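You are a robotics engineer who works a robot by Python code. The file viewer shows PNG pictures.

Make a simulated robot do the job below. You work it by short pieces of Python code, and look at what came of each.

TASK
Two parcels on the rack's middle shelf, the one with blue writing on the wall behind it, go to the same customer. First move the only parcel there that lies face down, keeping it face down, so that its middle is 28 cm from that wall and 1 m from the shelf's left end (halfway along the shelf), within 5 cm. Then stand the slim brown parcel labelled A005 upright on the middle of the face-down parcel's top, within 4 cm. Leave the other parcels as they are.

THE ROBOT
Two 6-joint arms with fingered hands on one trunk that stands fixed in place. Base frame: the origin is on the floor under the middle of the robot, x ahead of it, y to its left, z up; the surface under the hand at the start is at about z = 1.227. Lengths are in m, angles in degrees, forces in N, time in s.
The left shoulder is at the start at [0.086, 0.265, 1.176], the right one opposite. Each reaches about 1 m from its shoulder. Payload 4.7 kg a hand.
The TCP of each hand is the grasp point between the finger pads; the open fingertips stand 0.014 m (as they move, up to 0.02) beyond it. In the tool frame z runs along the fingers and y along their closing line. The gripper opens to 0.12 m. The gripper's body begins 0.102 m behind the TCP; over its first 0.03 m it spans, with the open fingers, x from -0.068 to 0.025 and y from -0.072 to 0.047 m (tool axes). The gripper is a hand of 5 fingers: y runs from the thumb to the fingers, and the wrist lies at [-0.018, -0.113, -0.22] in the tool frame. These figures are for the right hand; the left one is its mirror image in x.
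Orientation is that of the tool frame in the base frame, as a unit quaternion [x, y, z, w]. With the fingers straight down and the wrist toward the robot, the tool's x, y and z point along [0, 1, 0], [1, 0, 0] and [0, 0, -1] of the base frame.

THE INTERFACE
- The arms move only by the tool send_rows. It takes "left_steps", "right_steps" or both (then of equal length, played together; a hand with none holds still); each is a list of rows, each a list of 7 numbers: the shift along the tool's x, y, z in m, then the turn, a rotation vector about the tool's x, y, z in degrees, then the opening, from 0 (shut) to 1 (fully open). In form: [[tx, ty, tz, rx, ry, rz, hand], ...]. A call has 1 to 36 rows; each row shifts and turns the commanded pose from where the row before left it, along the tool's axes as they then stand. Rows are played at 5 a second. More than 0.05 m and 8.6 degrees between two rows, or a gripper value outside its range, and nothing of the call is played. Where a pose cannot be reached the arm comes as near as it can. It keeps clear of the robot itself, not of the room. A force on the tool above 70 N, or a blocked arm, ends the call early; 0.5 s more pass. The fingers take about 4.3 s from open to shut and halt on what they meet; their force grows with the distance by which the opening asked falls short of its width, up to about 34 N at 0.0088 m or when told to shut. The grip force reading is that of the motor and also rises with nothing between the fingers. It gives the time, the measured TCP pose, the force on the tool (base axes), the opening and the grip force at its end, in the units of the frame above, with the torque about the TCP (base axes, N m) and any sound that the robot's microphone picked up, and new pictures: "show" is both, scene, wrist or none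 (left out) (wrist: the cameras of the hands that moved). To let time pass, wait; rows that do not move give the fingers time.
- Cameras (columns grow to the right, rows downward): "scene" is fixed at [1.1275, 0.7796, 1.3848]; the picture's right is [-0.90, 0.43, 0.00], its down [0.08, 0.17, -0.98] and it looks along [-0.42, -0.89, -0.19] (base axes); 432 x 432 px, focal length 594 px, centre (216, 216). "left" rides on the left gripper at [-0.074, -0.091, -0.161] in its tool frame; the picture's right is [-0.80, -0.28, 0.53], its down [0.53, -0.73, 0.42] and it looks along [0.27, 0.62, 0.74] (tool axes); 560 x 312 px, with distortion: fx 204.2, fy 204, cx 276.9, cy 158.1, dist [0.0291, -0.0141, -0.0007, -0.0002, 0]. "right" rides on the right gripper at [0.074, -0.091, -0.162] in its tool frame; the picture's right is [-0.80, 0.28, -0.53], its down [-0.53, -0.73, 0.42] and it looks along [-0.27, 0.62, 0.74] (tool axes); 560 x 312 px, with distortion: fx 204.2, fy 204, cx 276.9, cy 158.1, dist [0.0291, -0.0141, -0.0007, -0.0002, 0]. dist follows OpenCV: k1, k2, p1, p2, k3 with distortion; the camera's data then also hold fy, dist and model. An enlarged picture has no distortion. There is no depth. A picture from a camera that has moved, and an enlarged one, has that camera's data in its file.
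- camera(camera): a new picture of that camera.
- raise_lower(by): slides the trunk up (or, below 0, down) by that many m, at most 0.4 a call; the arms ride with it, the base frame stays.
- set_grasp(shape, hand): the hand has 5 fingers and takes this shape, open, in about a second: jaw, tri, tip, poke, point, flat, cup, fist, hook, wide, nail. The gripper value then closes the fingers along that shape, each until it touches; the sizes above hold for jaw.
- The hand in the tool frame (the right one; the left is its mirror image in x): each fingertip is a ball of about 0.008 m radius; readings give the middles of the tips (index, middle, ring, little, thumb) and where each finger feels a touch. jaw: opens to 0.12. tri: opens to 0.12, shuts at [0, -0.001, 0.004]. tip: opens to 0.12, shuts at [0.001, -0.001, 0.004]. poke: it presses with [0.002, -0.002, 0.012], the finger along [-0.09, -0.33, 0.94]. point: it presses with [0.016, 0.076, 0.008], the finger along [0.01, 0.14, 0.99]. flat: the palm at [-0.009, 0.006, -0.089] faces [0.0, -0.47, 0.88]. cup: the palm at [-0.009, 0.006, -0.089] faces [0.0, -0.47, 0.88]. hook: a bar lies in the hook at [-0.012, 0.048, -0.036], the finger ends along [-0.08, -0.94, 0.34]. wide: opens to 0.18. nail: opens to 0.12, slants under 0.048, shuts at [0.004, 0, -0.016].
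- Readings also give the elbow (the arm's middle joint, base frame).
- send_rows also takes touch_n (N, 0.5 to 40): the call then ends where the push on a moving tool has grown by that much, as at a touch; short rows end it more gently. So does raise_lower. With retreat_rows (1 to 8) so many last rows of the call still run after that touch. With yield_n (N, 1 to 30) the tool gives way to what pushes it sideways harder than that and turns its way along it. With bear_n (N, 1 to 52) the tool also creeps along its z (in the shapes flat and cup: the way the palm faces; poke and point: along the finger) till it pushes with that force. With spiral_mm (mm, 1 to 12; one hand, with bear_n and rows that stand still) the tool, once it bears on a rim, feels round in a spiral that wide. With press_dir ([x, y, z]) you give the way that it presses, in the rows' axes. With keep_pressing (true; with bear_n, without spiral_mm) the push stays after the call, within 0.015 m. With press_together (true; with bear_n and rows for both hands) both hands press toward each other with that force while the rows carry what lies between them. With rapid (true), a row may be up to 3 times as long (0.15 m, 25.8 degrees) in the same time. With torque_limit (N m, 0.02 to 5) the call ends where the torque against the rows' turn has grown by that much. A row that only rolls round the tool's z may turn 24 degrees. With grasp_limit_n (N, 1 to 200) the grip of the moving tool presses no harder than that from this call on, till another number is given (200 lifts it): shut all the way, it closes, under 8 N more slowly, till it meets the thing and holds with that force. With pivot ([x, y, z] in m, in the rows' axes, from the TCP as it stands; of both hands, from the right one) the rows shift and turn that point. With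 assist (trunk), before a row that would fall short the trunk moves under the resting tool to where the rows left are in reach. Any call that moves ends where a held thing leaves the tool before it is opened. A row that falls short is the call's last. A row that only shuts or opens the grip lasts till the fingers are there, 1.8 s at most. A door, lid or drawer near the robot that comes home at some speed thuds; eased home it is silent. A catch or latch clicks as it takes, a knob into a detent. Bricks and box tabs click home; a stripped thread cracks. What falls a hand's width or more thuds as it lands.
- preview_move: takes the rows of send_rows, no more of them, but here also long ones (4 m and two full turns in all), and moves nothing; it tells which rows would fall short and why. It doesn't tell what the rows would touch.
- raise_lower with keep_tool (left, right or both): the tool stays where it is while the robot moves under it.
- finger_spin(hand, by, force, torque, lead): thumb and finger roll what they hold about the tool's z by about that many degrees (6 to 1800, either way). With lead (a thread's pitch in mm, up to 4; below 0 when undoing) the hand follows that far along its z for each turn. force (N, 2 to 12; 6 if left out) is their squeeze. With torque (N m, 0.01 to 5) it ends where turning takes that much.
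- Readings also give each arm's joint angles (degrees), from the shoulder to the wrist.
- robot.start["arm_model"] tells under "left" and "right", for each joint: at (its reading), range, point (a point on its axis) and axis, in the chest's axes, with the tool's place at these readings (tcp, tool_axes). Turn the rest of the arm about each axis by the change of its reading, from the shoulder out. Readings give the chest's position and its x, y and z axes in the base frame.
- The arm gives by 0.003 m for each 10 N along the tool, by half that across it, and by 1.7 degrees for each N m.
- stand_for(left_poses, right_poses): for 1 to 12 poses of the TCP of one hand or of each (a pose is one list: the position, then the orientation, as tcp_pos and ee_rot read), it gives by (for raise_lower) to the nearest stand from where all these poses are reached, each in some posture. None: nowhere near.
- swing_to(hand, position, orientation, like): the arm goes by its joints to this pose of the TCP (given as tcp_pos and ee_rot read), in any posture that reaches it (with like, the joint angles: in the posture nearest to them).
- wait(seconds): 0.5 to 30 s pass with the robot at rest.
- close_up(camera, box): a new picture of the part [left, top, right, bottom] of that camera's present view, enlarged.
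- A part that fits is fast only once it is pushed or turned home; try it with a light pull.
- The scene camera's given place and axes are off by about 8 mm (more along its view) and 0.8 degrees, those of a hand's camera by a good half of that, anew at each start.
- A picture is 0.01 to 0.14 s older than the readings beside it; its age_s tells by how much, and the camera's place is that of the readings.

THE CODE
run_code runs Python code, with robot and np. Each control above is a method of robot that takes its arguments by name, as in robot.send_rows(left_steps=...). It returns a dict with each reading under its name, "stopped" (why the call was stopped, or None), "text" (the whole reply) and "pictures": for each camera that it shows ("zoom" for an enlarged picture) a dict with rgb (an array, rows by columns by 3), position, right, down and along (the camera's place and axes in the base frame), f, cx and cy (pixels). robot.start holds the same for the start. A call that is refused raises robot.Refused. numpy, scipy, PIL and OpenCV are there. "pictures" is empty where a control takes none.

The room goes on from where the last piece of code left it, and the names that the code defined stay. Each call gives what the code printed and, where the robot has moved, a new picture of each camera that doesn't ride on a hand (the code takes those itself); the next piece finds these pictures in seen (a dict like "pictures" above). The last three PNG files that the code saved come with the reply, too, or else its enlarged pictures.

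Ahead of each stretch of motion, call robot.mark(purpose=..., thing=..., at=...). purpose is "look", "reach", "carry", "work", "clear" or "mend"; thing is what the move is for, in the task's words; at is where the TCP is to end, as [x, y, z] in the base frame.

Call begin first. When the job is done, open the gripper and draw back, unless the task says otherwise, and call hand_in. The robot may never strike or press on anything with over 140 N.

Request:
begin()

```text
The code runs in /workdir/runs/start0.
time: 0.0
left_tcp_pos: [0.6866, 0.4951, 1.0518]
left_ee_rot: [0.708, 0.706, -0.001, -0.001]
left_force: [-1.0, 0.2, -1.0]
left_moment: [-0.02, -0.03, -0.03]
left_finger_gap: 0.1196
left_gripper_force: 0.2
left_shape: jaw
left_fingertips: [[-0.0068, 0.0683, 0.0039], [0.0136, 0.0681, 0.0042], [0.0335, 0.0688, 0.0001], [0.0512, 0.067, -0.0219], [-0.0001, -0.0689, 0.0031]]
left_joint angles: [44.4, 56.5, 0.0, 97.1, 53.9, -100.1, 17.7]
left_elbow: [0.3395, 0.5854, 1.0542]
right_tcp_pos: [0.4087, -0.4276, 1.2662]
right_ee_rot: [0.707, 0.707, 0.0, -0.001]
right_force: [0.3, 0.4, -0.4]
right_moment: [0.0, 0.01, 0.0]
right_finger_gap: 0.1192
right_gripper_force: 0.0
right_shape: jaw
right_fingertips: [[0.0068, 0.068, 0.0041], [-0.0124, 0.0681, 0.0054], [-0.0325, 0.0694, 0.0], [-0.0513, 0.0664, -0.0217], [-0.0002, -0.0693, 0.0024]]
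right_joint angles: [44.8, 113.5, 0.0, 125.2, -70.0, 83.9, -134.9]
right_elbow: [0.0753, -0.6552, 1.3534]
trunk travel left (down, up): [-0.647, 0.293]
chest position: [0.0041, -0.001, 1.1697]
chest axes: [[1.0, 0.0002, -0.0032], [-0.0002, 1.0, 0.0], [0.0032, 0.0, 1.0]]
at 0 s; pictures: scene
```

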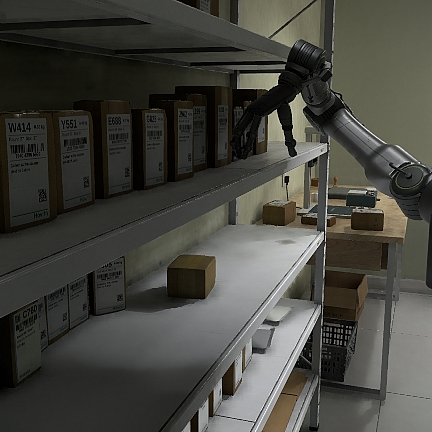

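```python
from PIL import Image
import json
print(robot.start.keys())
print(robot.start['arm_model'])
def save(p,name,scale=1):
    im=Image.fromarray(p['rgb'])
    if scale!=1: im=im.resize((int(im.width*scale),int(im.height*scale)),Image.LANCZOS)
    im.save(name)
P={}
for c in ['scene','left','right']:
    r=robot.camera(camera=c)
    P[c]=r['pictures'][c]
    print(c,{k:v for k,v in P[c].items() if k!='rgb'})
    save(P[c],c+'.png',2.2)
```

```text
dict_keys(['stopped', 'text', 'time', 'left_tcp_pos', 'left_ee_rot', 'left_force', 'left_moment', 'left_finger_gap', 'left_gripper_force', 'left_shape', 'left_fingertips', 'left_joint angles', 'left_elbow', 'right_tcp_pos', 'right_ee_rot', 'right_force', 'right_moment', 'right_finger_gap', 'right_gripper_force', 'right_shape', 'right_fingertips', 'right_joint angles', 'right_elbow', 'trunk travel left (down, up)', 'chest position', 'chest axes', 'pictures', 'arm_model'])
{'left': {'at': [44.42, 56.54, 0.0, 97.06, 53.85, -100.07, 17.72], 'range': [[-66.0, 170.0], [-23.0, 147.0], [0.0, 0.0], [2.0, 144.0], [-164.0, 164.0], [-115.0, 115.0], [-172.0, 172.0]], 'point': [[0.0663, 0.1913, 0.0005], [0.0819, 0.265, 0.0067], [0.1513, 0.3635, -0.0367], [0.3365, 0.5866, -0.1161], [0.4235, 0.5792, -0.0505], [0.5654, 0.5128, 0.1063], [0.5988, 0.5128, 0.0626]], 'axis': [[0.0009, -0.9554, -0.2955], [0.7121, -0.2068, 0.6709], [0.0, 0.0, 0.0], [0.4459, -0.6049, -0.6598], [-0.6401, 0.2998, -0.7074], [-0.2422, -0.9525, -0.1845], [-0.606, 0.0, 0.7954]], 'slides': [False, False, False, False, False, False, False], 'tcp': [0.68, 0.4949, -0.1134], 'tool_axes': [[0.0001, 1.0, 0.0001], [1.0, -0.0001, 0.0053], [0.0053, 0.0001, -1.0]]}, 'right': {'at': [44.82, 113.48, 0.0, 125.23, -70.0, 83.86, -134.89], 'range': [[-66.0, 170.0], [-23.0, 147.0], [0.0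, 0.0], [2.0, 144.0], [-164.0, 164.0], [-115.0, 115.0], [-172.0, 172.0]], 'point': [[0.0663, -0.1912, 0.0006], [0.082, -0.2649, 0.0068], [0.072, -0.3836, 0.0539], [0.0714, -0.6537, 0.1857], [0.1475, -0.6008, 0.2435], [0.2856, -0.4446, 0.3188], [0.319, -0.4446, 0.2751]], 'axis': [[-0.0009, -0.9553, 0.2956], [-0.7072, -0.2083, -0.6756], [0.0, 0.0, 0.0], [-0.7027, 0.3131, 0.6389], [0.6229, 0.7047, 0.3397], [-0.5635, 0.7054, -0.43], [0.6062, -0.0006, -0.7953]], 'slides': [False, False, False, False, False, False, False], 'tcp': [0.4003, -0.4269, 0.0991], 'tool_axes': [[0.0, 1.0, -0.0007], [1.0, 0.0, 0.0055], [0.0055, -0.0007, -1.0]]}}
scene {'position': array([1.1275, 0.7796, 1.3848]), 'right': array([-0.9035,  0.4285,  0.    ]), 'down': array([ 0.0801,  0.1688, -0.9824]), 'along': array([-0.4209, -0.8876, -0.1869]), 'f': 593.5, 'cx': 216.0, 'cy': 216.0, 'age_s': 0.091}
left {'position': array([0.5952, 0.4235, 1.2139]), 'right': array([-0.2797, -0.8038, -0.525 ]), 'down': array([-0.7337,  0.5316, -0.4232]), 'along': array([ 0.6193,  0.2668, -0.7385]), 'f': 204.2, 'cx': 276.9, 'cy': 158.1, 'fy': 204.0, 'dist': array([ 0.0291, -0.0141, -0.0007, -0.0002,  0.    ]), 'model': 'radial', 'age_s': 0.084}
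right {'position': array([ 0.3192, -0.3536,  1.4283]), 'right': array([ 0.2805, -0.8039,  0.5245]), 'down': array([-0.7337, -0.5318, -0.4228]), 'along': array([ 0.6188, -0.2661, -0.739 ]), 'f': 204.2, 'cx': 276.9, 'cy': 158.1, 'fy': 204.0, 'dist': array([ 0.0291, -0.0141, -0.0007, -0.0002,  0.    ]), 'model': 'radial', 'age_s': 0.091}
at 0 s; pictures: scene.png, left.png, right.png
```

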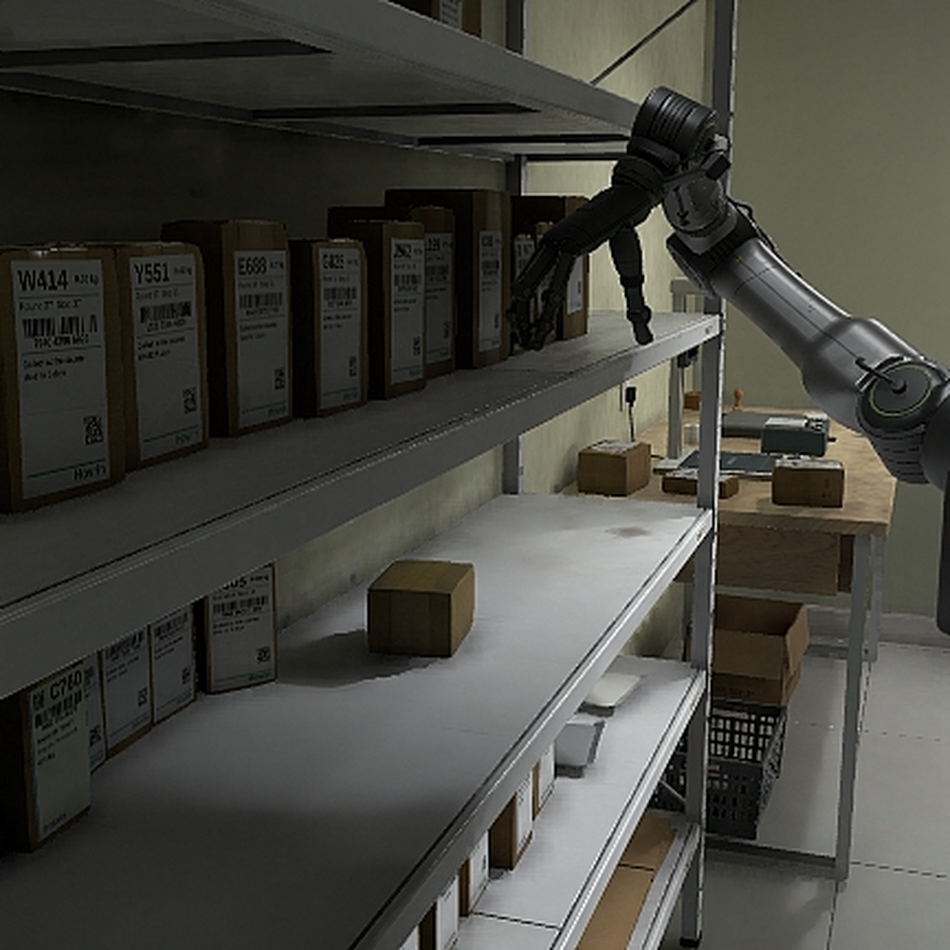

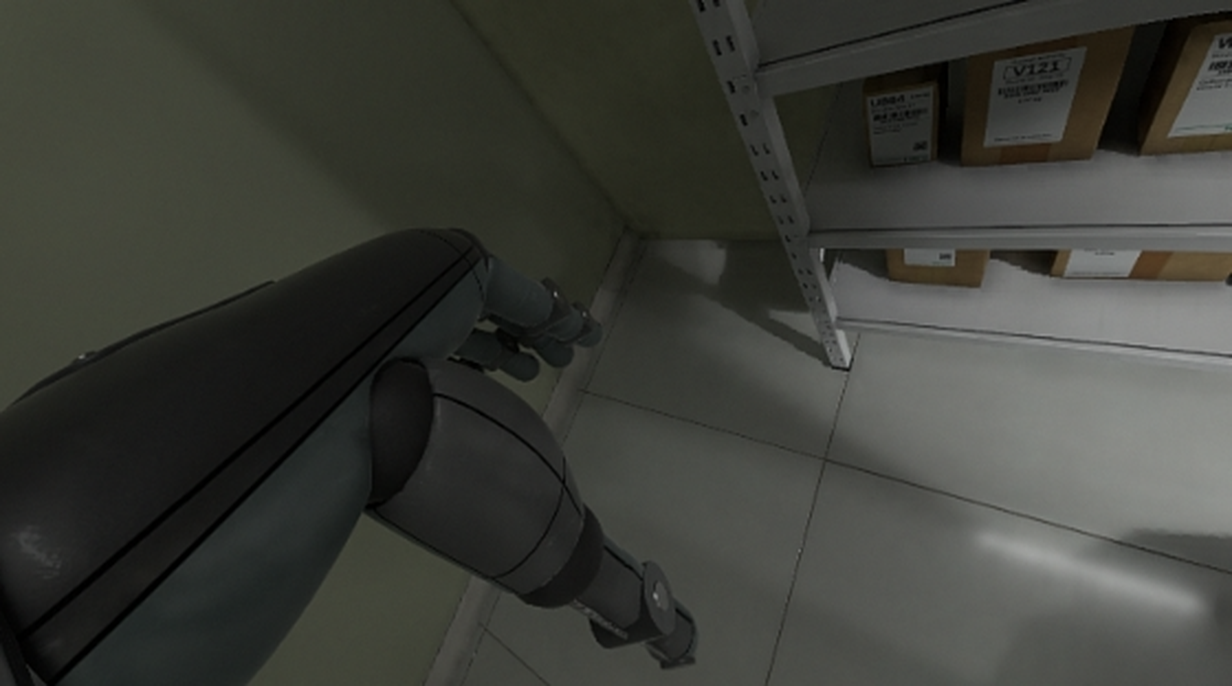

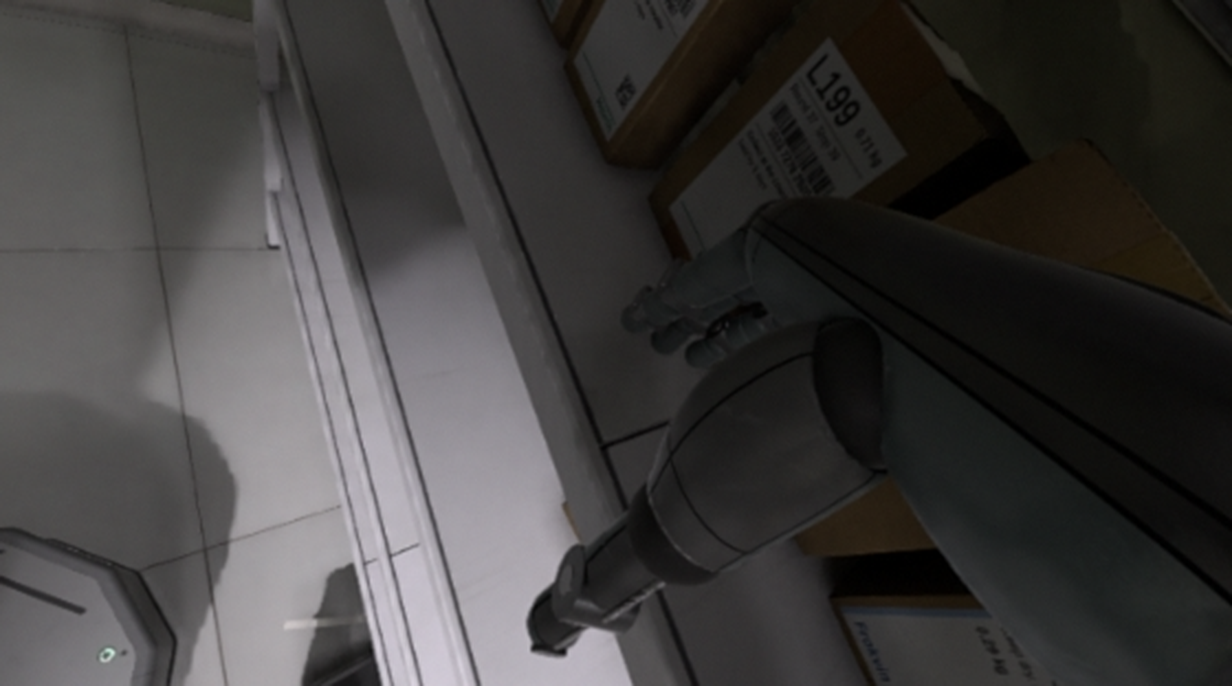

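```python
def zoom(cam,box,name=None,gain=1.0,scale=1):
    r=robot.close_up(camera=cam,box=box)
    p=r['pictures']['zoom']
    if name:
        im=np.clip(255*(p['rgb']/255.)**(1/gain),0,255).astype(np.uint8)
        im=Image.fromarray(im)
        if scale!=1: im=im.resize((int(im.width*scale),int(im.height*scale)),Image.LANCZOS)
        im.save(name)
    print(name,p['rgb'].shape,{k:v for k,v in p.items() if k!='rgb'})
    return p
Z1=zoom('scene',[0,230,160,390],'z1.png',1.5,2)
Z2=zoom('scene',[150,230,230,310],'z2.png',1.3,2)
Z3=zoom('scene',[0,0,432,432],'z3.png',1.6,2)
```

```text
z1.png (432, 432, 3) {'position': array([1.1275, 0.7796, 1.3848]), 'right': array([-0.9035,  0.4285,  0.    ]), 'down': array([ 0.0801,  0.1688, -0.9824]), 'along': array([-0.4209, -0.8876, -0.1869]), 'f': 1602.3, 'cx': 583.2, 'cy': -37.8, 'age_s': 0.091}
z2.png (432, 432, 3) {'position': array([1.1275, 0.7796, 1.3848]), 'right': array([-0.9035,  0.4285,  0.    ]), 'down': array([ 0.0801,  0.1688, -0.9824]), 'along': array([-0.4209, -0.8876, -0.1869]), 'f': 3204.7, 'cx': 356.4, 'cy': -75.6, 'age_s': 0.091}
z3.png (432, 432, 3) {'position': array([1.1275, 0.7796, 1.3848]), 'right': array([-0.9035,  0.4285,  0.    ]), 'down': array([ 0.0801,  0.1688, -0.9824]), 'along': array([-0.4209, -0.8876, -0.1869]), 'f': 593.5, 'cx': 216.0, 'cy': 216.0, 'age_s': 0.091}
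at 0 s; pictures: z1.png, z2.png, z3.png
```

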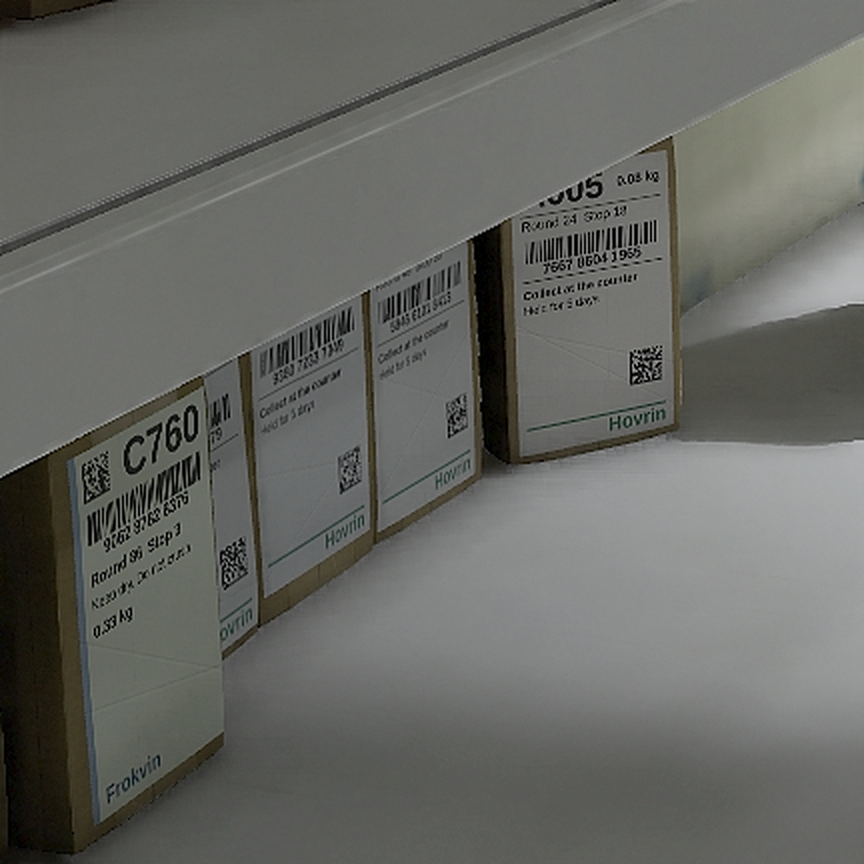

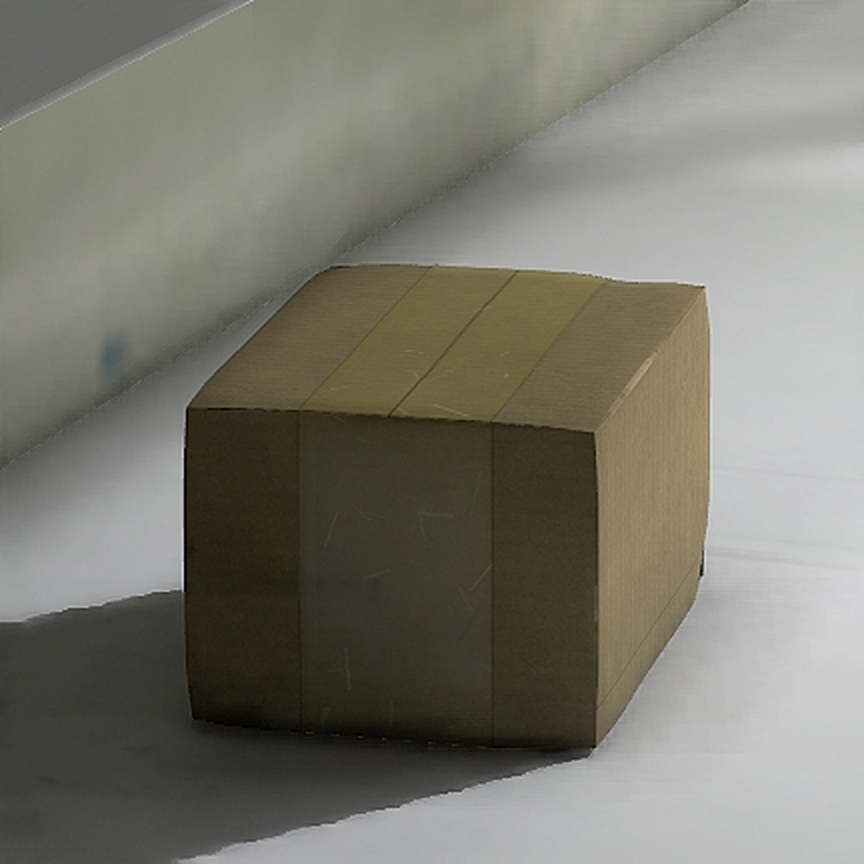

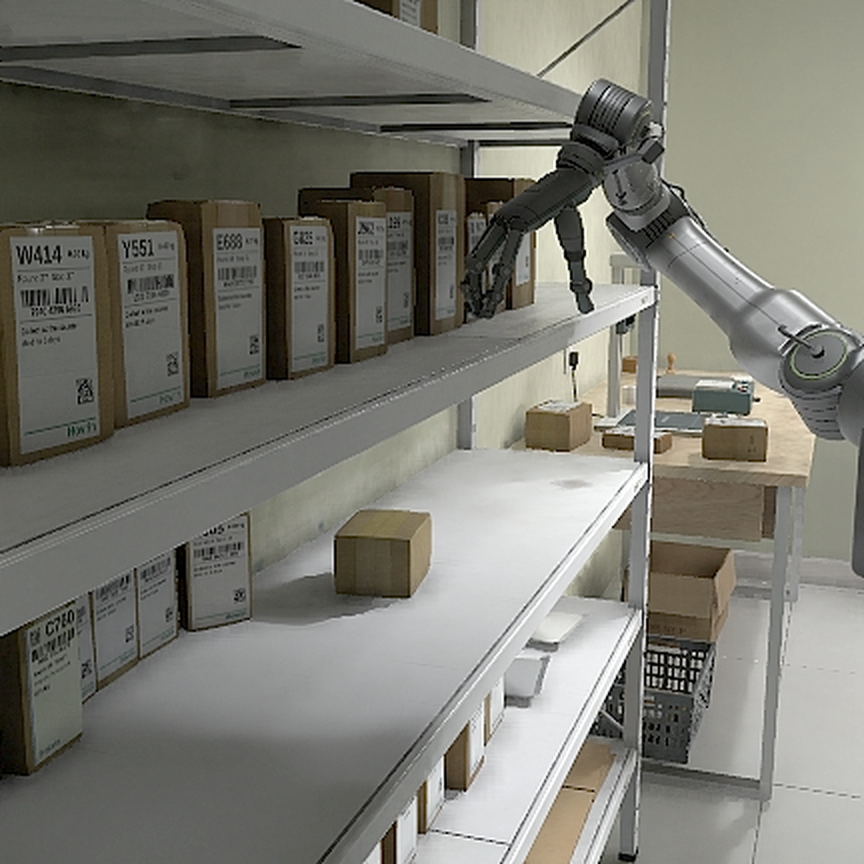

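```python
Z4=zoom('scene',[215,130,345,260],'z1.png',1.2,2.5)
Z5=zoom('scene',[140,232,340,432],'z2.png',1.2,2.5)
Z6=zoom('left',[280,0,560,200],'z3.png',1.6,2)
```

```text
z1.png (432, 432, 3) {'position': array([1.1275, 0.7796, 1.3848]), 'right': array([-0.9035,  0.4285,  0.    ]), 'down': array([ 0.0801,  0.1688, -0.9824]), 'along': array([-0.4209, -0.8876, -0.1869]), 'f': 1972.1, 'cx': 3.3, 'cy': 285.8, 'age_s': 0.091}
z2.png (432, 432, 3) {'position': array([1.1275, 0.7796, 1.3848]), 'right': array([-0.9035,  0.4285,  0.    ]), 'down': array([ 0.0801,  0.1688, -0.9824]), 'along': array([-0.4209, -0.8876, -0.1869]), 'f': 1281.9, 'cx': 164.2, 'cy': -34.6, 'age_s': 0.091}
z3.png (312, 560, 3) {'position': array([0.5952, 0.4235, 1.2139]), 'right': array([-0.2797, -0.8038, -0.525 ]), 'down': array([-0.7337,  0.5316, -0.4232]), 'along': array([ 0.6193,  0.2668, -0.7385]), 'f': 313.2, 'cx': 112.3, 'cy': 247.1, 'age_s': 0.084}
at 0 s; pictures: z1.png, z2.png, z3.png
```

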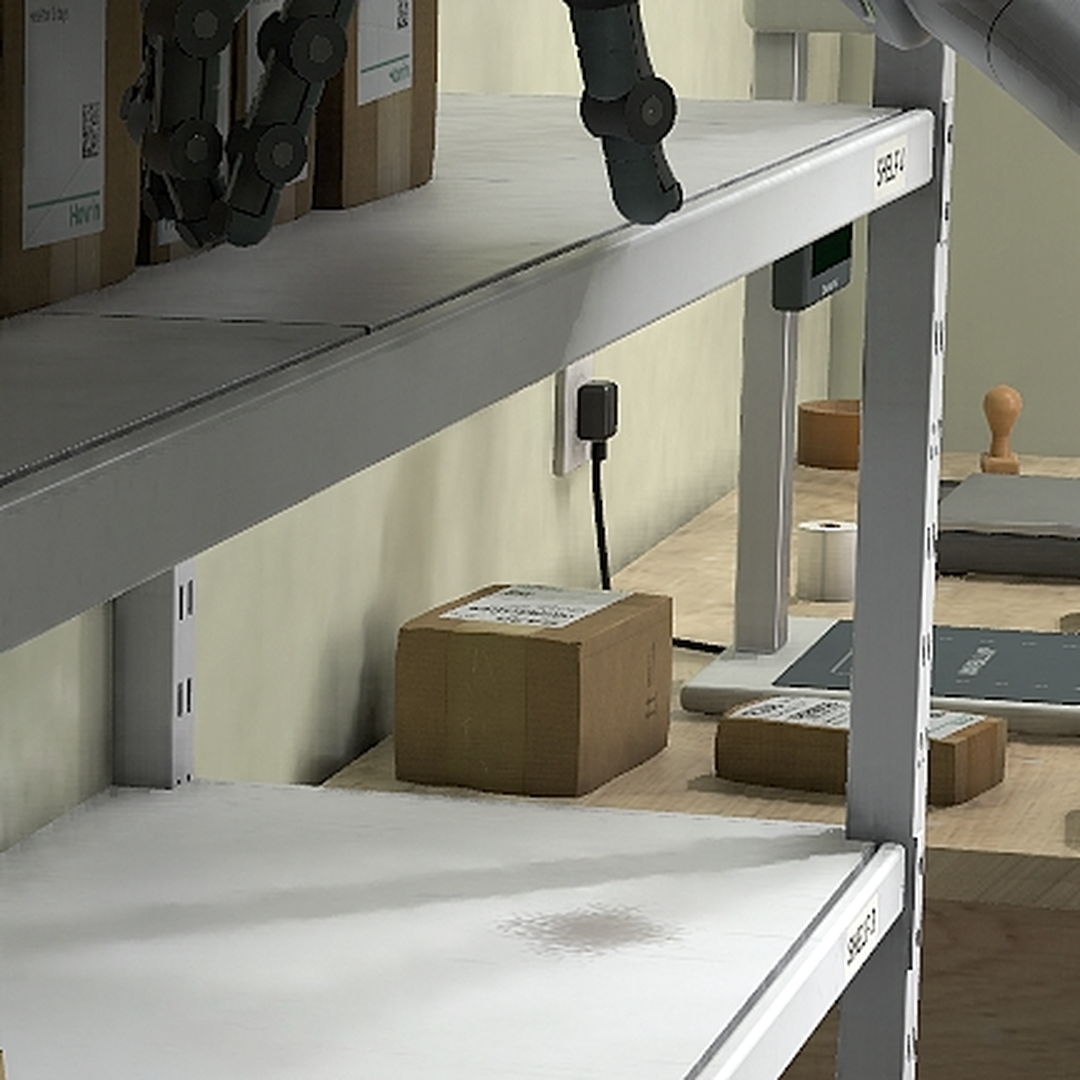

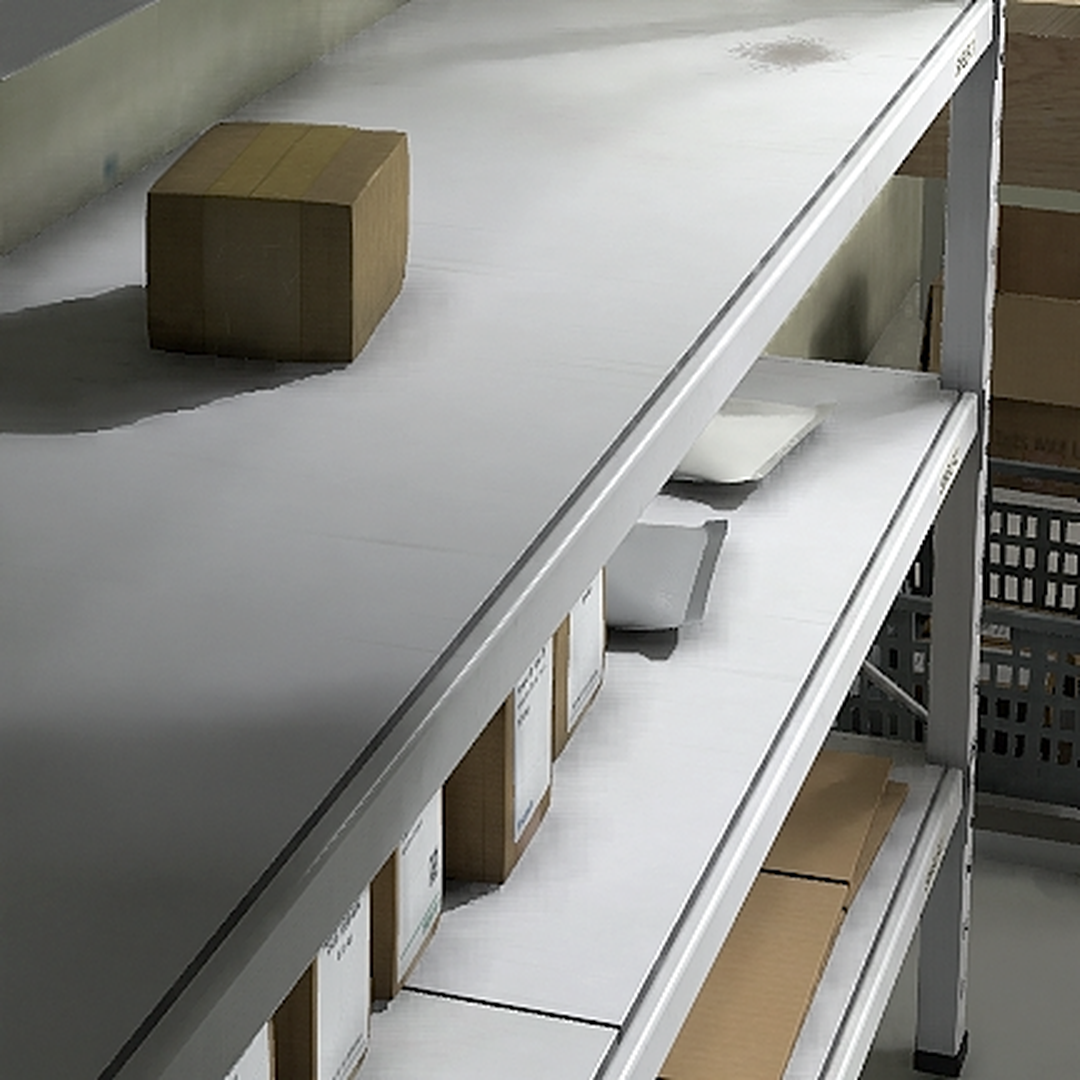

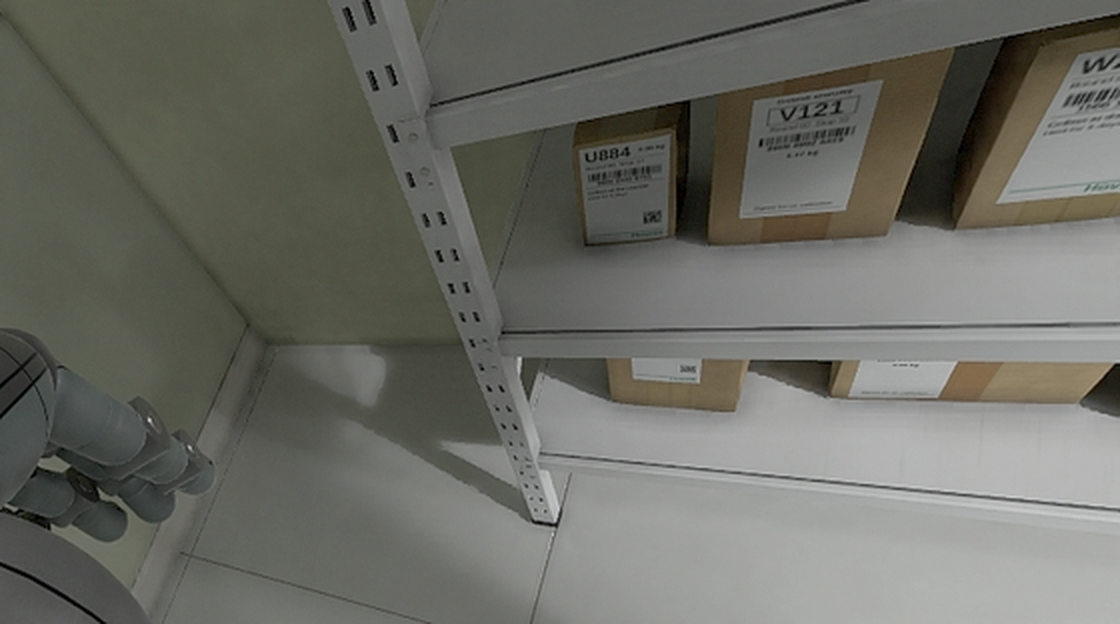

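```python
import cv2
from scipy.spatial.transform import Rotation as Rot
np.set_printoptions(precision=4,suppress=True)
def ray(p,u,v):
    if 'dist' in p:
        K=np.array([[p['f'],0,p['cx']],[0,p['fy'],p['cy']],[0,0,1]])
        x,y=cv2.undistortPoints(np.array([[[u,v]]],float),K,np.array(p['dist'],float))[0,0]
    else:
        x=(u-p['cx'])/p['f']; y=(v-p['cy'])/p['f']
    d=x*np.array(p['right'])+y*np.array(p['down'])+np.array(p['along'])
    return np.array(p['position']),d/np.linalg.norm(d)
def onz(p,u,v,z):
    o,d=ray(p,u,v); return o+d*(z-o[2])/d[2]
def proj(p,X):
    X=np.array(X,float)-p['position']
    c=np.array([X@p['right'],X@p['down'],X@p['along']])
    if 'dist' in p:
        K=np.array([[p['f'],0,p['cx']],[0,p['fy'],p['cy']],[0,0,1]])
        return cv2.projectPoints(c.reshape(1,1,3),np.zeros(3),np.zeros(3),K,np.array(p['dist'],float))[0][0,0]
    return np.array([p['cx']+p['f']*c[0]/c[2],p['cy']+p['f']*c[1]/c[2]])
def atxy(p,u,v,xy):
    o,d=ray(p,u,v); t=((np.array(xy[:2])-o[:2])@d[:2])/(d[:2]@d[:2]); return o+t*d
RF=onz(Z5,957/2.5,1075/2.5,0);print('right foot',RF, onz(Z5,914/2.5,1071/2.5,0),onz(Z5,968/2.5,1052/2.5,0))
LF=onz(Z6,556/2,526/2,0);print('left foot',LF,onz(Z6,533/2,523/2,0))
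for u,v in [(432,107),(502,333),(540,455)]: print('left post',atxy(Z6,u/2,v/2,LF))
for u,v in [(905,110),(875,843)]: print('right post',atxy(Z4,u/2.5,v/2.5,RF))
for u,v in [(958,393),(948,768)]: print('right post',atxy(Z5,u/2.5,v/2.5,RF))
# right cam: upper shelf seam
for u,v in [(428,0),(605,445),(695,686)]: print('upper seam',onz(P['right'],u/2.2,v/2.2,1.227))
print('right cam foot',onz(P['right'],280/2.2,248/2.2,0),onz(P['right'],268/2.2,248/2.2,0))
```

```text
right foot [-0.2649 -1.1418  0.    ] [-0.2373 -1.1614  0.    ] [-0.2927 -1.1664  0.    ]
left foot [1.103  0.2697 0.    ] [1.1301 0.2987 0.    ]
left post [1.0981 0.2552 0.88  ]
left post [1.0988 0.2572 0.5794]
left post [1.0994 0.2589 0.2751]
right post [-0.2547 -1.1492  1.2305]
right post [-0.2526 -1.1506  0.8771]
right post [-0.251  -1.1517  0.5676]
right post [-0.2526 -1.1506  0.2607]
upper seam [ 0.6631 -0.2057  1.227 ]
upper seam [ 0.4294 -0.4437  1.227 ]
upper seam [ 0.3455 -0.5253  1.227 ]
right cam foot [1.1222 0.2481 0.    ] [1.1015 0.2688 0.    ]
at 0 s; pictures: none, as the robot has not moved
```

```python
ang=np.radians(45.4)
U=np.array([-np.cos(ang),-np.sin(ang),0]); W=np.array([np.sin(ang),-np.cos(ang),0]); ZZ=np.array([0,0,1.])
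O=np.array([1.103,0.2697,0])
def rk(X): X=np.array(X)-O; return np.array([X@U,X@W,X[2]])
def bs(r): return O+r[0]*U+r[1]*W+r[2]*ZZ
print('cross',np.cross(U,W))
zs=0.879
print('robot',rk([0,0,0]),'sh',rk([0.086,0.265,1.176]),rk([0.086,-0.265,1.176]),'scene',rk(P['scene']['position']))
print('tcp',rk(robot.start['left_tcp_pos']),rk(robot.start['right_tcp_pos']))
print('RF',rk(RF))
for u,v in [(428,0),(605,445),(695,686)]: print('upper seam',rk(onz(P['right'],u/2.2,v/2.2,1.227)))
for u,v in [(432,105),(860,2)]: print('mid seam L',rk(onz(Z6,u/2,v/2,zs)))
for u,v in [(422,52),(444,0)]: print('mid left end',rk(onz(Z6,u/2,v/2,zs)))
for u,v in [(103,1078),(550,522),(975,2)]: print('mid seam S',rk(onz(Z5,u/2.5,v/2.5,zs)))
for u,v in [(0,257),(410,0)]: print('mid back S',rk(onz(Z5,u/2.5,v/2.5,zs)))
for u,v in [(112,787),(175,789),(195,782),(845,825),(848,838)]: print('mid right end',rk(onz(Z4,u/2.5,v/2.5,zs)))
for u,v in [(272,346),(470,345)]: print('wall foot',rk(onz(Z6,u/2,v/2,0)))
B=[onz(Z2,u/2,v/2,zs) for u,v in [(192,718),(595,748),(704,575)]]
print('box',[rk(b) for b in B])
print('top',atxy(Z2,595/2,433/2,B[1]),atxy(Z2,188/2,408/2,B[0]),atxy(Z2,706/2,287/2,B[2]))
zt=atxy(Z2,595/2,433/2,B[1])[2]
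print([rk(onz(Z2,u/2,v/2,zt)) for u,v in [(188,408),(595,433),(706,287),(330,266)]])
A=[onz(Z1,u/2,v/2,zs) for u,v in [(484,445),(512,463),(679,430),(482,482),(376,543),(261,624),(224,752),(78,855)]]
for a in A: print('A',rk(a))
print(atxy(Z1,672/2,138/2,A[2]))
```

```text
cross [0. 0. 1.]
robot [ 0.9665 -0.596   0.    ] sh [ 0.7174 -0.7208  1.176 ] [ 1.0948 -0.3487  1.176 ] scene [-0.3803 -0.3406  1.3848]
tcp [ 0.1319 -0.4548  1.0518] [ 0.984  -0.0047  1.2662]
RF [1.9655 0.0171 0.    ]
upper seam [0.6474 0.0206 1.227 ]
upper seam [0.9809 0.0213 1.227 ]
upper seam [1.0979 0.0188 1.227 ]
mid seam L [0.0123 0.0106 0.879 ]
mid seam L [0.264  0.0043 0.879 ]
mid left end [-0.018   0.0844  0.879 ]
mid left end [-0.0167  0.1497  0.879 ]
mid seam S [0.3933 0.0238 0.879 ]
mid seam S [0.8501 0.0262 0.879 ]
mid seam S [1.9373 0.027  0.879 ]
mid back S [1.1196 0.4174 0.879 ]
mid back S [1.8066 0.4226 0.879 ]
mid right end [1.9607 0.42   0.879 ]
mid right end [1.9664 0.3882 0.879 ]
mid right end [1.9868 0.3838 0.879 ]
mid right end [1.9911 0.0514 0.879 ]
mid right end [1.9614 0.0449 0.879 ]
wall foot [-0.8252  0.4133  0.    ]
wall foot [-0.2657  0.4085  0.    ]
box [array([1.0052, 0.2787, 0.879 ]), array([1.0165, 0.177 , 0.879 ]), array([1.1583, 0.1986, 0.879 ])]
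top [ 0.515  -0.5782  0.9583] [ 0.5954 -0.6416  0.9581] [ 0.4306 -0.6942  0.9576]
[array([1.0046, 0.2782, 0.9583]), array([1.0166, 0.1767, 0.9583]), array([1.156 , 0.1972, 0.9583]), array([1.1438, 0.2986, 0.9583])]
A [0.8295 0.4106 0.879 ]
A [0.8133 0.3865 0.879 ]
A [0.8766 0.3362 0.879 ]
A [0.788  0.3866 0.879 ]
A [0.7108 0.3909 0.879 ]
A [0.6228 0.3864 0.879 ]
A [0.521  0.3313 0.879 ]
A [0.4386 0.3304 0.879 ]
[ 0.7261 -0.5903  1.018 ]
at 0 s; pictures: none, as the robot has not moved
```

```python
from scipy.optimize import least_squares
AM=robot.start['arm_model']
def fk(side,q,chest,caxes=np.eye(3)):
    m=AM[side]; R=np.eye(3); t=np.zeros(3); pts=[];axs=[]
    for i in range(7):
        p=np.array(m['point'][i]); a=np.array(m['axis'][i])
        pts.append(R@p+t); axs.append(R@a)
        if np.linalg.norm(a)>0:
            Ri=Rot.from_rotvec(a/np.linalg.norm(a)*np.radians(q[i]-m['at'][i])).as_matrix()
            t=R@(p-Ri@p)+t; R=R@Ri
    C=np.array(caxes).T
    tcp=R@np.array(m['tcp'])+t; T=R@np.array(m['tool_axes']).T
    return C@tcp+chest, C@T, [C@p+chest for p in pts],[C@a for a in axs]
S=robot.start
ch0=np.array(S['chest position']); ca0=np.array(S['chest axes'])
for s in ['left','right']:
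    p,R,pts,axs=fk(s,S[s+'_joint angles'],ch0,ca0); print(p,S[s+'_tcp_pos'],Rot.from_matrix(R).as_quat(),[rk(x) for x in pts])
def ik(side,p,R,chest,q0):
    rg=np.array(AM[side]['range']); idx=[0,1,3,4,5,6]
    def f(x):
        q=np.zeros(7); q[idx]=x
        pp,RR,_,_=fk(side,q,chest,ca0)
        return np.r_[(pp-p)*5,Rot.from_matrix(RR@R.T).as_rotvec()]
    x0=np.clip(np.array(q0,float)[idx],rg[idx,0]+.01,rg[idx,1]-.01)
    r=least_squares(f,x0,bounds=(rg[idx,0],rg[idx,1]),x_scale=50,max_nfev=60)
    q=np.zeros(7); q[idx]=r.x
    return q,np.linalg.norm(r.fun)
def allik(side,p,R,chest,n=25):
    rg=np.array(AM[side]['range']); rs=np.random.RandomState(0); out=[]
    for i in range(n):
        q,e=ik(side,p,R,chest,rs.uniform(rg[:,0],rg[:,1]+1e-9))
        if e<2e-3 and not any(np.abs(q-o).max()<2 for o in out): out.append(q)
    return out
def ori(yaw,pitch,roll=0):
    # yaw: heading of tool z from +w toward -u (left); pitch down; x up at pitch 0
    a=np.radians(yaw);b=np.radians(pitch)
    h=np.cos(a)*W-np.sin(a)*U
    z=np.cos(b)*h-np.sin(b)*ZZ; x=np.sin(b)*h+np.cos(b)*ZZ; y=np.cross(z,x)
    return np.c_[x,y,z]@Rot.from_euler('z',roll,degrees=True).as_matrix()
for dz in [0,-0.1,-0.2,-0.3]:
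    ch=ch0+[0,0,dz]
    for nm,r,R in [('box front',[1.08,0.238,0.935],ori(8,30)),('box side',[1.08,0.238,0.935],ori(98,30)),('A',[0.87,0.365,0.97],ori(52,10)),('A place',[0.99,0.14,1.05],ori(52,10))]:
        for q in allik('right',bs(r),R,ch,12):
            _,_,pts,_=fk('right',q,ch,ca0)
            print(dz,nm,q.round(0),'elbow',rk(pts[3]).round(3),'wrist',rk(pts[5]).round(3))
```

```text
[0.6834 0.4935 1.0538] [0.6866, 0.4951, 1.0518] [0.7076 0.7066 0.0003 0.0006] [array([ 0.7816, -0.6795,  1.17  ]), array([ 0.7182, -0.7202,  1.1761]), array([ 0.5994, -0.74  ,  1.1324]), array([ 0.3108, -0.7649,  1.0522]), array([ 0.2548, -0.6976,  1.1176]), array([ 0.2022, -0.5496,  1.2739]), array([ 0.1789, -0.5259,  1.2301])]
[ 0.4048 -0.4281  1.2675] [0.4087, -0.4276, 1.2662] [0.7073 0.7069 0.0002 0.001 ] [array([ 1.0539, -0.4109,  1.1701]), array([ 1.0953, -0.3479,  1.1762]), array([ 1.1867, -0.2716,  1.2234]), array([ 1.3792, -0.0821,  1.3553]), array([ 1.2879, -0.0649,  1.4128]), array([ 1.0796, -0.076 ,  1.4877]), array([ 1.0563, -0.0523,  1.4439])]
0 box side [-33.  93.   0.  93.  25.  19. 132.] elbow [ 1.439 -0.087  1.198] wrist [1.294 0.153 1.03 ]
0 box side [ -33.   93.    0.   93. -156.  -19.  -48.] elbow [ 1.439 -0.087  1.198] wrist [1.294 0.154 1.03 ]
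0 A [ 16.  45.   0.  99. -11. -51. 138.] elbow [ 1.22  -0.051  0.892] wrist [0.974 0.14  0.991]
-0.1 A [ 21.  53.   0. 105.  -1. -61. 135.] elbow [ 1.229 -0.009  0.849] wrist [0.974 0.14  0.991]
-0.2 A [ 29.  60.   0. 107.   9. -69. 132.] elbow [1.226 0.027 0.815] wrist [0.974 0.14  0.991]
-0.3 box front [ -12.  144.    0.  122. -112.   81.   16.] elbow [ 1.232 -0.121  1.204] wrist [0.996 0.024 1.03 ]
-0.3 box front [ -12.  144.    0.  122.   68.  -81. -164.] elbow [ 1.232 -0.121  1.204] wrist [0.995 0.024 1.03 ]
-0.3 A [  40.   65.    0.  105. -163.   75.  -53.] elbow [1.208 0.053 0.779] wrist [0.974 0.14  0.991]
-0.3 A [ 40.  65.   0. 105.  17. -75. 127.] elbow [1.208 0.053 0.779] wrist [0.974 0.14  0.991]
at 0 s; pictures: none, as the robot has not moved
```

```python
from PIL import ImageDraw
Z7=zoom('scene',[222,25,432,235])
def draw(p,name,lines=[],dots=[],gain=1.6,scale=2.5):
    im=Image.fromarray(np.clip(255*(p['rgb']/255.)**(1/gain),0,255).astype(np.uint8)); im=im.resize((int(im.width*scale),int(im.height*scale)),Image.LANCZOS)
    d=ImageDraw.Draw(im)
    for L in lines:
        a,b=np.array(L[0]),np.array(L[1]); col=L[2] if len(L)>2 else 'red'
        pts=[a+(b-a)*t for t in np.linspace(0,1,40)]
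        pts=[tuple(proj(p,x)*scale) for x in pts if (x-p['position'])@p['along']>0.45*np.linalg.norm(x-p['position'])]
        if len(pts)>1: d.line(pts,fill=col,width=1)
    for X,r in dots:
        c=proj(p,X)*scale; rr=r*p['f']*scale/((X-p['position'])@p['along']); d.ellipse([c[0]-rr,c[1]-rr,c[0]+rr,c[1]+rr],outline='yellow')
    im.save(name)
p,R,pts,axs=fk('right',S['right_joint angles'],ch0,ca0)
tips=[(np.array(S['right_tcp_pos'])+R@np.array(t),0.008) for t in S['right_fingertips']]
draw(Z7,'z1.png',[(pts[1],pts[3]),(pts[3],pts[4]),(pts[4],pts[5]),(pts[5],p),(pts[4],pts[4]+0.3*axs[4],'cyan'),(pts[5]-0.1*axs[5],pts[5]+0.1*axs[5],'lime'),(pts[5]-0.1*axs[6],pts[5]+0.1*axs[6],'blue')],[(pts[3],.06),(pts[4],.05),(pts[5],.05),(P['right']['position'],0.02)]+tips,gain=2)
print((pts[5]-pts[4])@axs[4],(pts[5]-pts[4])@axs[5], (pts[4]-pts[3])@axs[4],np.linalg.norm(pts[4]-pts[3]))
```

```text
None (432, 432, 3) {'position': array([1.1275, 0.7796, 1.3848]), 'right': array([-0.9035,  0.4285,  0.    ]), 'down': array([ 0.0801,  0.1688, -0.9824]), 'along': array([-0.4209, -0.8876, -0.1869]), 'f': 1220.8, 'cx': -12.3, 'cy': 392.9, 'age_s': 0.091}
0.22167712424065067 -1.5988162347596734e-05 0.10431663297976794 0.10922705713104008
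at 0 s; pictures: z1.png
```

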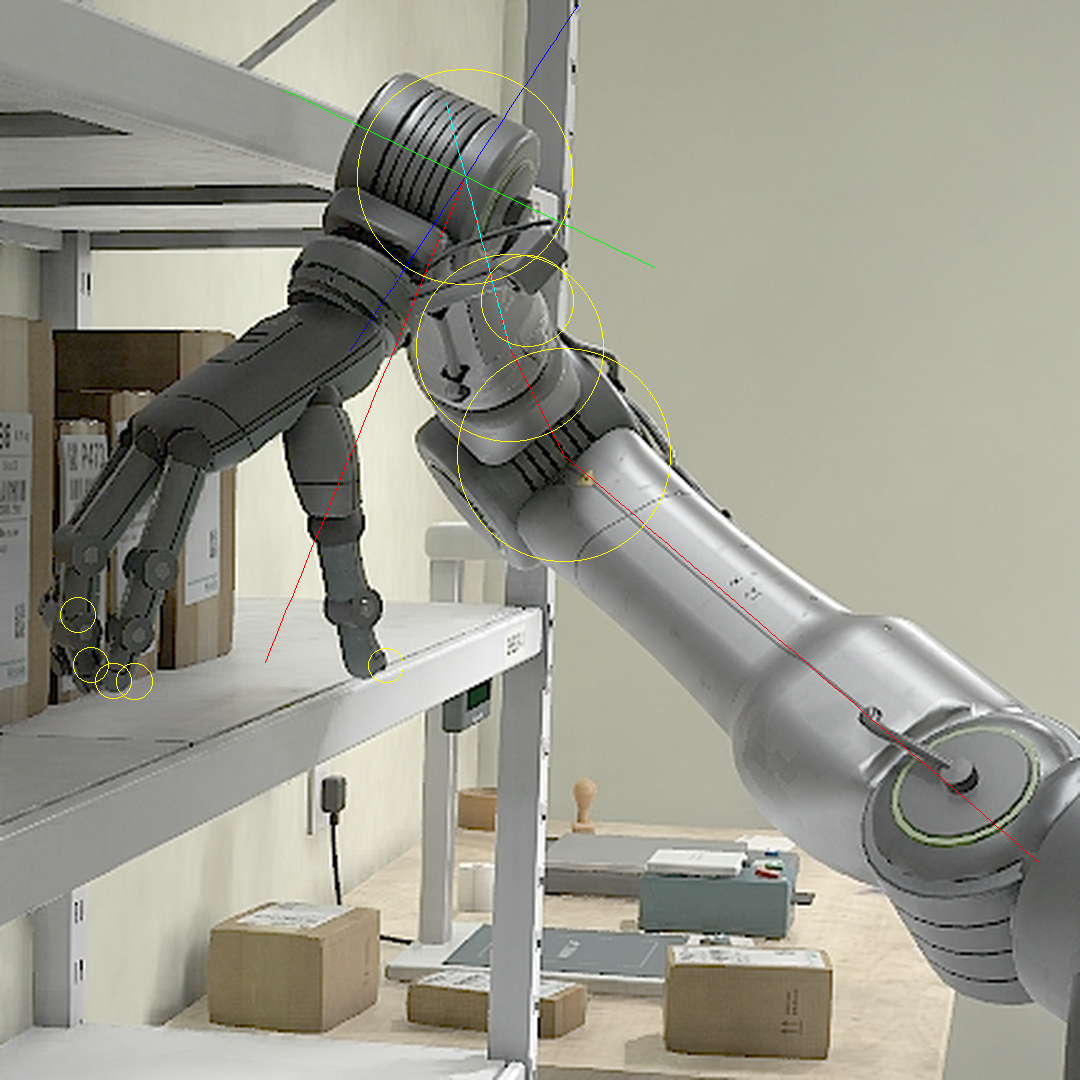

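```python
mR=AM['right']; PT=np.array(mR['point']); AX=np.array(mR['axis']); AT=np.array(mR['at']); RG=np.array(mR['range']); IDX=[0,1,3,4,5,6]
for i in IDX: AX[i]/=np.linalg.norm(AX[i])
KK=[np.array([[0,-a[2],a[1]],[a[2],0,-a[0]],[-a[1],a[0],0]]) for a in AX]; KK2=[k@k for k in KK]
TA=Rot.from_matrix(np.array(mR['tool_axes']).T).as_matrix(); TC=np.array(mR['tcp']); I3=np.eye(3); C0=Rot.from_matrix(ca0.T).as_matrix()
def ffk(q,dz):
    R=C0; t=ch0+np.array([0,0,dz]); pts=np.zeros((7,3)); axs=np.zeros((7,3))
    th=np.radians(np.array(q)-AT)
    for i in range(7):
        pts[i]=R@PT[i]+t; axs[i]=R@AX[i]
        if i!=2:
            R=R@(I3+np.sin(th[i])*KK[i]+(1-np.cos(th[i]))*KK2[i]); t=pts[i]-R@PT[i]
    return R@TC+t,R@TA,pts,axs
def fik(p,R,dz,q0,it=40):
    q=np.array(q0,float)
    for k in range(it):
        pp,RR,pts,axs=ffk(q,dz)
        e=np.r_[(p-pp)*3,cv2.Rodrigues(R@RR.T)[0].ravel()]
        if np.linalg.norm(e)<2e-4: break
        J=np.r_[3*np.cross(axs[IDX],pp-pts[IDX]).T,axs[IDX].T]
        d=np.linalg.solve(J.T@J+1e-4*np.eye(6),J.T@e)
        d*=min(1,0.5/np.abs(d).max())
        q[IDX]=np.clip(q[IDX]+np.degrees(d),RG[IDX,0],RG[IDX,1])
    return q,np.linalg.norm(e)
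SEEDS=[[a,b,0,100,c,d,e] for a,b in [(0,80)] for c in(-110,0,110) for d in (-50,50) for e in (-110,0,110)]
def fall(p,R,dz):
    out=[]
    for s in SEEDS:
        q,e=fik(p,R,dz,s,20)
        if e<2e-3 and not any(np.abs(q-o).max()<3 for o in out): out.append(q)
        if len(out)==2: break
    return out
M=np.array([U,W,ZZ])
def seg(a,b,r1,r2,n): return [np.r_[np.array(a)+(np.array(b)-np.array(a))*t,r1+(r2-r1)*t] for t in np.linspace(0,1,n)]
def handsph(g):
    s=[]
    for x,zt in [(0.007,0.004),(-0.013,0.005),(-0.033,0),(-0.054,-0.02)]:
        pip=[x,0.058+g*0.14,-0.05+min(zt,0)*0.6]
        s+=seg([x,g/2+0.008,zt],pip,0.009,0.012,4)+seg(pip,[x*1.1+0.003,0.035,-0.10],0.012,0.015,4)[1:]
    s+=seg([0,-g/2-0.009,0.003],[0.003,-0.03-g*0.17,-0.06],0.01,0.015,4)+seg([0.003,-0.03-g*0.17,-0.06],[0.003,-0.04,-0.12],0.018,0.022,3)
    for x in(0.003,-0.022,-0.046): s+=seg([x,0.025,-0.108],[x*0.6-0.008,-0.05,-0.16],0.022,0.028,4)
    s+=seg([-0.018,-0.06,-0.17],[-0.018,-0.113,-0.22],0.038,0.045,3)
    s+=seg([0.074,-0.091,-0.162],[0.08,-0.105,-0.18],0.025,0.028,2)
    return np.array(s)
HS={}
def spheres(q,dz,g=0.12):
    if g not in HS: HS[g]=handsph(g)
    p,R,pts,axs=ffk(q,dz); h=HS[g].copy(); h[:,:3]=h[:,:3]@R.T+p
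    a=np.array(seg(pts[2],pts[3],0.06,0.05,7)+[np.r_[pts[3],0.07]]+seg(pts[4],pts[5],0.052,0.048,6)+[np.r_[pts[5],0.056]])
    for s in(h,a): s[:,:3]=(s[:,:3]-O)@M.T
    return h,a
RACK=[([-0.03,-0.005,0.825],[2,0.43,0.88]),([-0.03,-0.005,1.172],[2,0.03,1.228]),([-0.03,0,1.185],[2,0.43,1.228]),([-0.03,-0.005,1.47],[2,0.43,1.54]),([-0.03,-0.005,0.52],[2,0.43,0.58]),([-1,0.42,0],[3,0.6,3]),([0,0.10,1.228],[1.55,0.42,1.43])]
def sdbox(s,lo,hi):
    lo=np.array(lo);hi=np.array(hi); d=np.maximum(lo-s[:,:3],s[:,:3]-hi)
    return np.linalg.norm(np.maximum(d,0),axis=1)+np.minimum(d.max(1),0)-s[:,3]
def clear(q,dz,g=0.12):
    h,a=spheres(q,dz,g)
    return min(sdbox(h,*b).min() for b in RACK),min(sdbox(a,*b).min() for b in RACK)
def onw(p,u,v,w):
    o,d=ray(p,u,v); return rk(o+d*(w-rk(o)[1])/(d@W))
print('upper beam bottom',onw(Z4,0,652/2.5,0.01),onw(Z4,930/2.5,185/2.5,0.012),onw(Z1,0,475/2,0.008),'top shelf beam',onw(Z7,0,0,0.01),onw(Z7,340/2.5,112/2.5,0.01),onw(Z7,335/2.5,200/2.5,0.01))
import time;t0=time.time()
for nm,r,Rf,g in [('box side',[1.08,0.23,0.93],lambda p:ori(98,p),0.12),('box side place',[0.985,0.14,0.93],lambda p:ori(90,p),0.12),('box front',[1.08,0.23,0.93],lambda p:ori(8,p),0.14),('box front flip',[1.08,0.23,0.93],lambda p:ori(8,p,180),0.14),('A',[0.87,0.355,0.98],lambda p:ori(52,p),0.06),('A place',[0.99,0.14,1.06],lambda p:ori(70,p),0.06)]:
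  for pit in [15,30,45]:
    for dz in [0.1,0,-0.1,-0.2]:
        for q in fall(bs(r),Rf(pit),dz):
            c=clear(q,dz,g)
            if c[1]>-0.01: print(nm,pit,dz,q.round(0),np.round(c,3))
print(time.time()-t0)
```

```text
upper beam bottom [0.6193 0.01   1.1971] [1.9334 0.012  1.198 ] [0.0324 0.008  1.196 ] top shelf beam [0.657  0.01   1.5206] [1.196  0.01   1.5292] [1.1889 0.01   1.4854]
box side 15 0.1 [-18.  65.   0.  79.  -8.  32. 150.] [-0.006  0.034]
box side 15 0 [ -27.   82.    0.   89. -160.  -27.  -43.] [-0.006  0.034]
box side 15 0 [-27.  82.   0.  89.  20.  27. 137.] [-0.006  0.034]
box side 30 0.1 [-21.  73.   0.  87. -27.  20. 164.] [0.004 0.019]
box side 30 0.1 [-21.  73.   0.  87. 153. -20. -16.] [0.004 0.019]
box side place 15 0.1 [ -23.   58.    0.  108.  -65.   -1. -159.] [-0.006  0.034]
box side place 15 0.1 [-23.  58.   0. 108. 113.   1.  23.] [-0.006  0.034]
box side place 15 0 [ -30.   78.    0.  118.  -55.  -15. -153.] [-0.006  0.034]
box side place 15 0 [-30.  78.   0. 118. 125.  15.  27.] [-0.006  0.034]
box side place 30 0.1 [ -23.   65.    0.  115. -160.   17.  -66.] [0.004 0.074]
box side place 30 0.1 [-23.  65.   0. 115.  20. -17. 114.] [0.004 0.074]
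box side place 30 0 [-33.  92.   0. 123. 158.  21.  -1.] [0.004 0.   ]
box side place 45 0.1 [ -20.   70.    0.  120. -152.   35.  -76.] [0.017 0.033]
box side place 45 0.1 [-20.  70.   0. 120.  28. -35. 104.] [0.017 0.033]
box front 15 0.1 [ -2.  30.   0. 112. -45. -89. 153.] [-0.006  0.028]
box front 15 0.1 [ -2.  30.   0. 112. 135.  89. -27.] [-0.006  0.028]
box front 15 0 [   2.   40.    0.  123.  -37. -103.  146.] [-0.006 -0.001]
box front 15 0 [  2.  40.   0. 123. 143. 103. -34.] [-0.006 -0.001]
box front 30 0.1 [   1.   36.    0.  116.  -30. -102.  142.] [0.004 0.046]
box front 30 0.1 [  1.  36.   0. 116. 150. 102. -38.] [0.004 0.046]
box front 45 0.1 [   6.   42.    0.  116.  -14. -114.  135.] [0.017 0.044]
box front flip 15 0.1 [-26.  66.   0. 109. -58. -10.  40.] [-0.009  0.068]
box front flip 15 0.1 [ -26.   66.    0.  109.  122.   10. -140.] [-0.009  0.068]
box front flip 15 0 [-38.  92.   0. 117. -60. -28.  64.] [-0.009  0.002]
box front flip 15 0 [ -38.   92.    0.  117.  120.   28. -116.] [-0.009  0.002]
box front flip 30 0.1 [-26.  75.   0. 110.  12.  -8. -11.] [0.033 0.01 ]
A 15 0.1 [ 13.  39.   0.  95. -15. -46. 135.] [0.023 0.028]
A 30 0.1 [ 17.  42.   0.  97.  -2. -62. 118.] [0.018 0.041]
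A 45 0.1 [ 23.  43.   0.  95.   5. -77. 105.] [-0.007  0.006]
A 45 0 [ 30.  49.   0. 100.  12. -87. 104.] [-0.007  0.006]
A place 15 0.1 [-28.  76.   0. 133. 159.  46.  -4.] [-0.026  0.025]
2.443744421005249
at 0 s; pictures: none, as the robot has not moved
```

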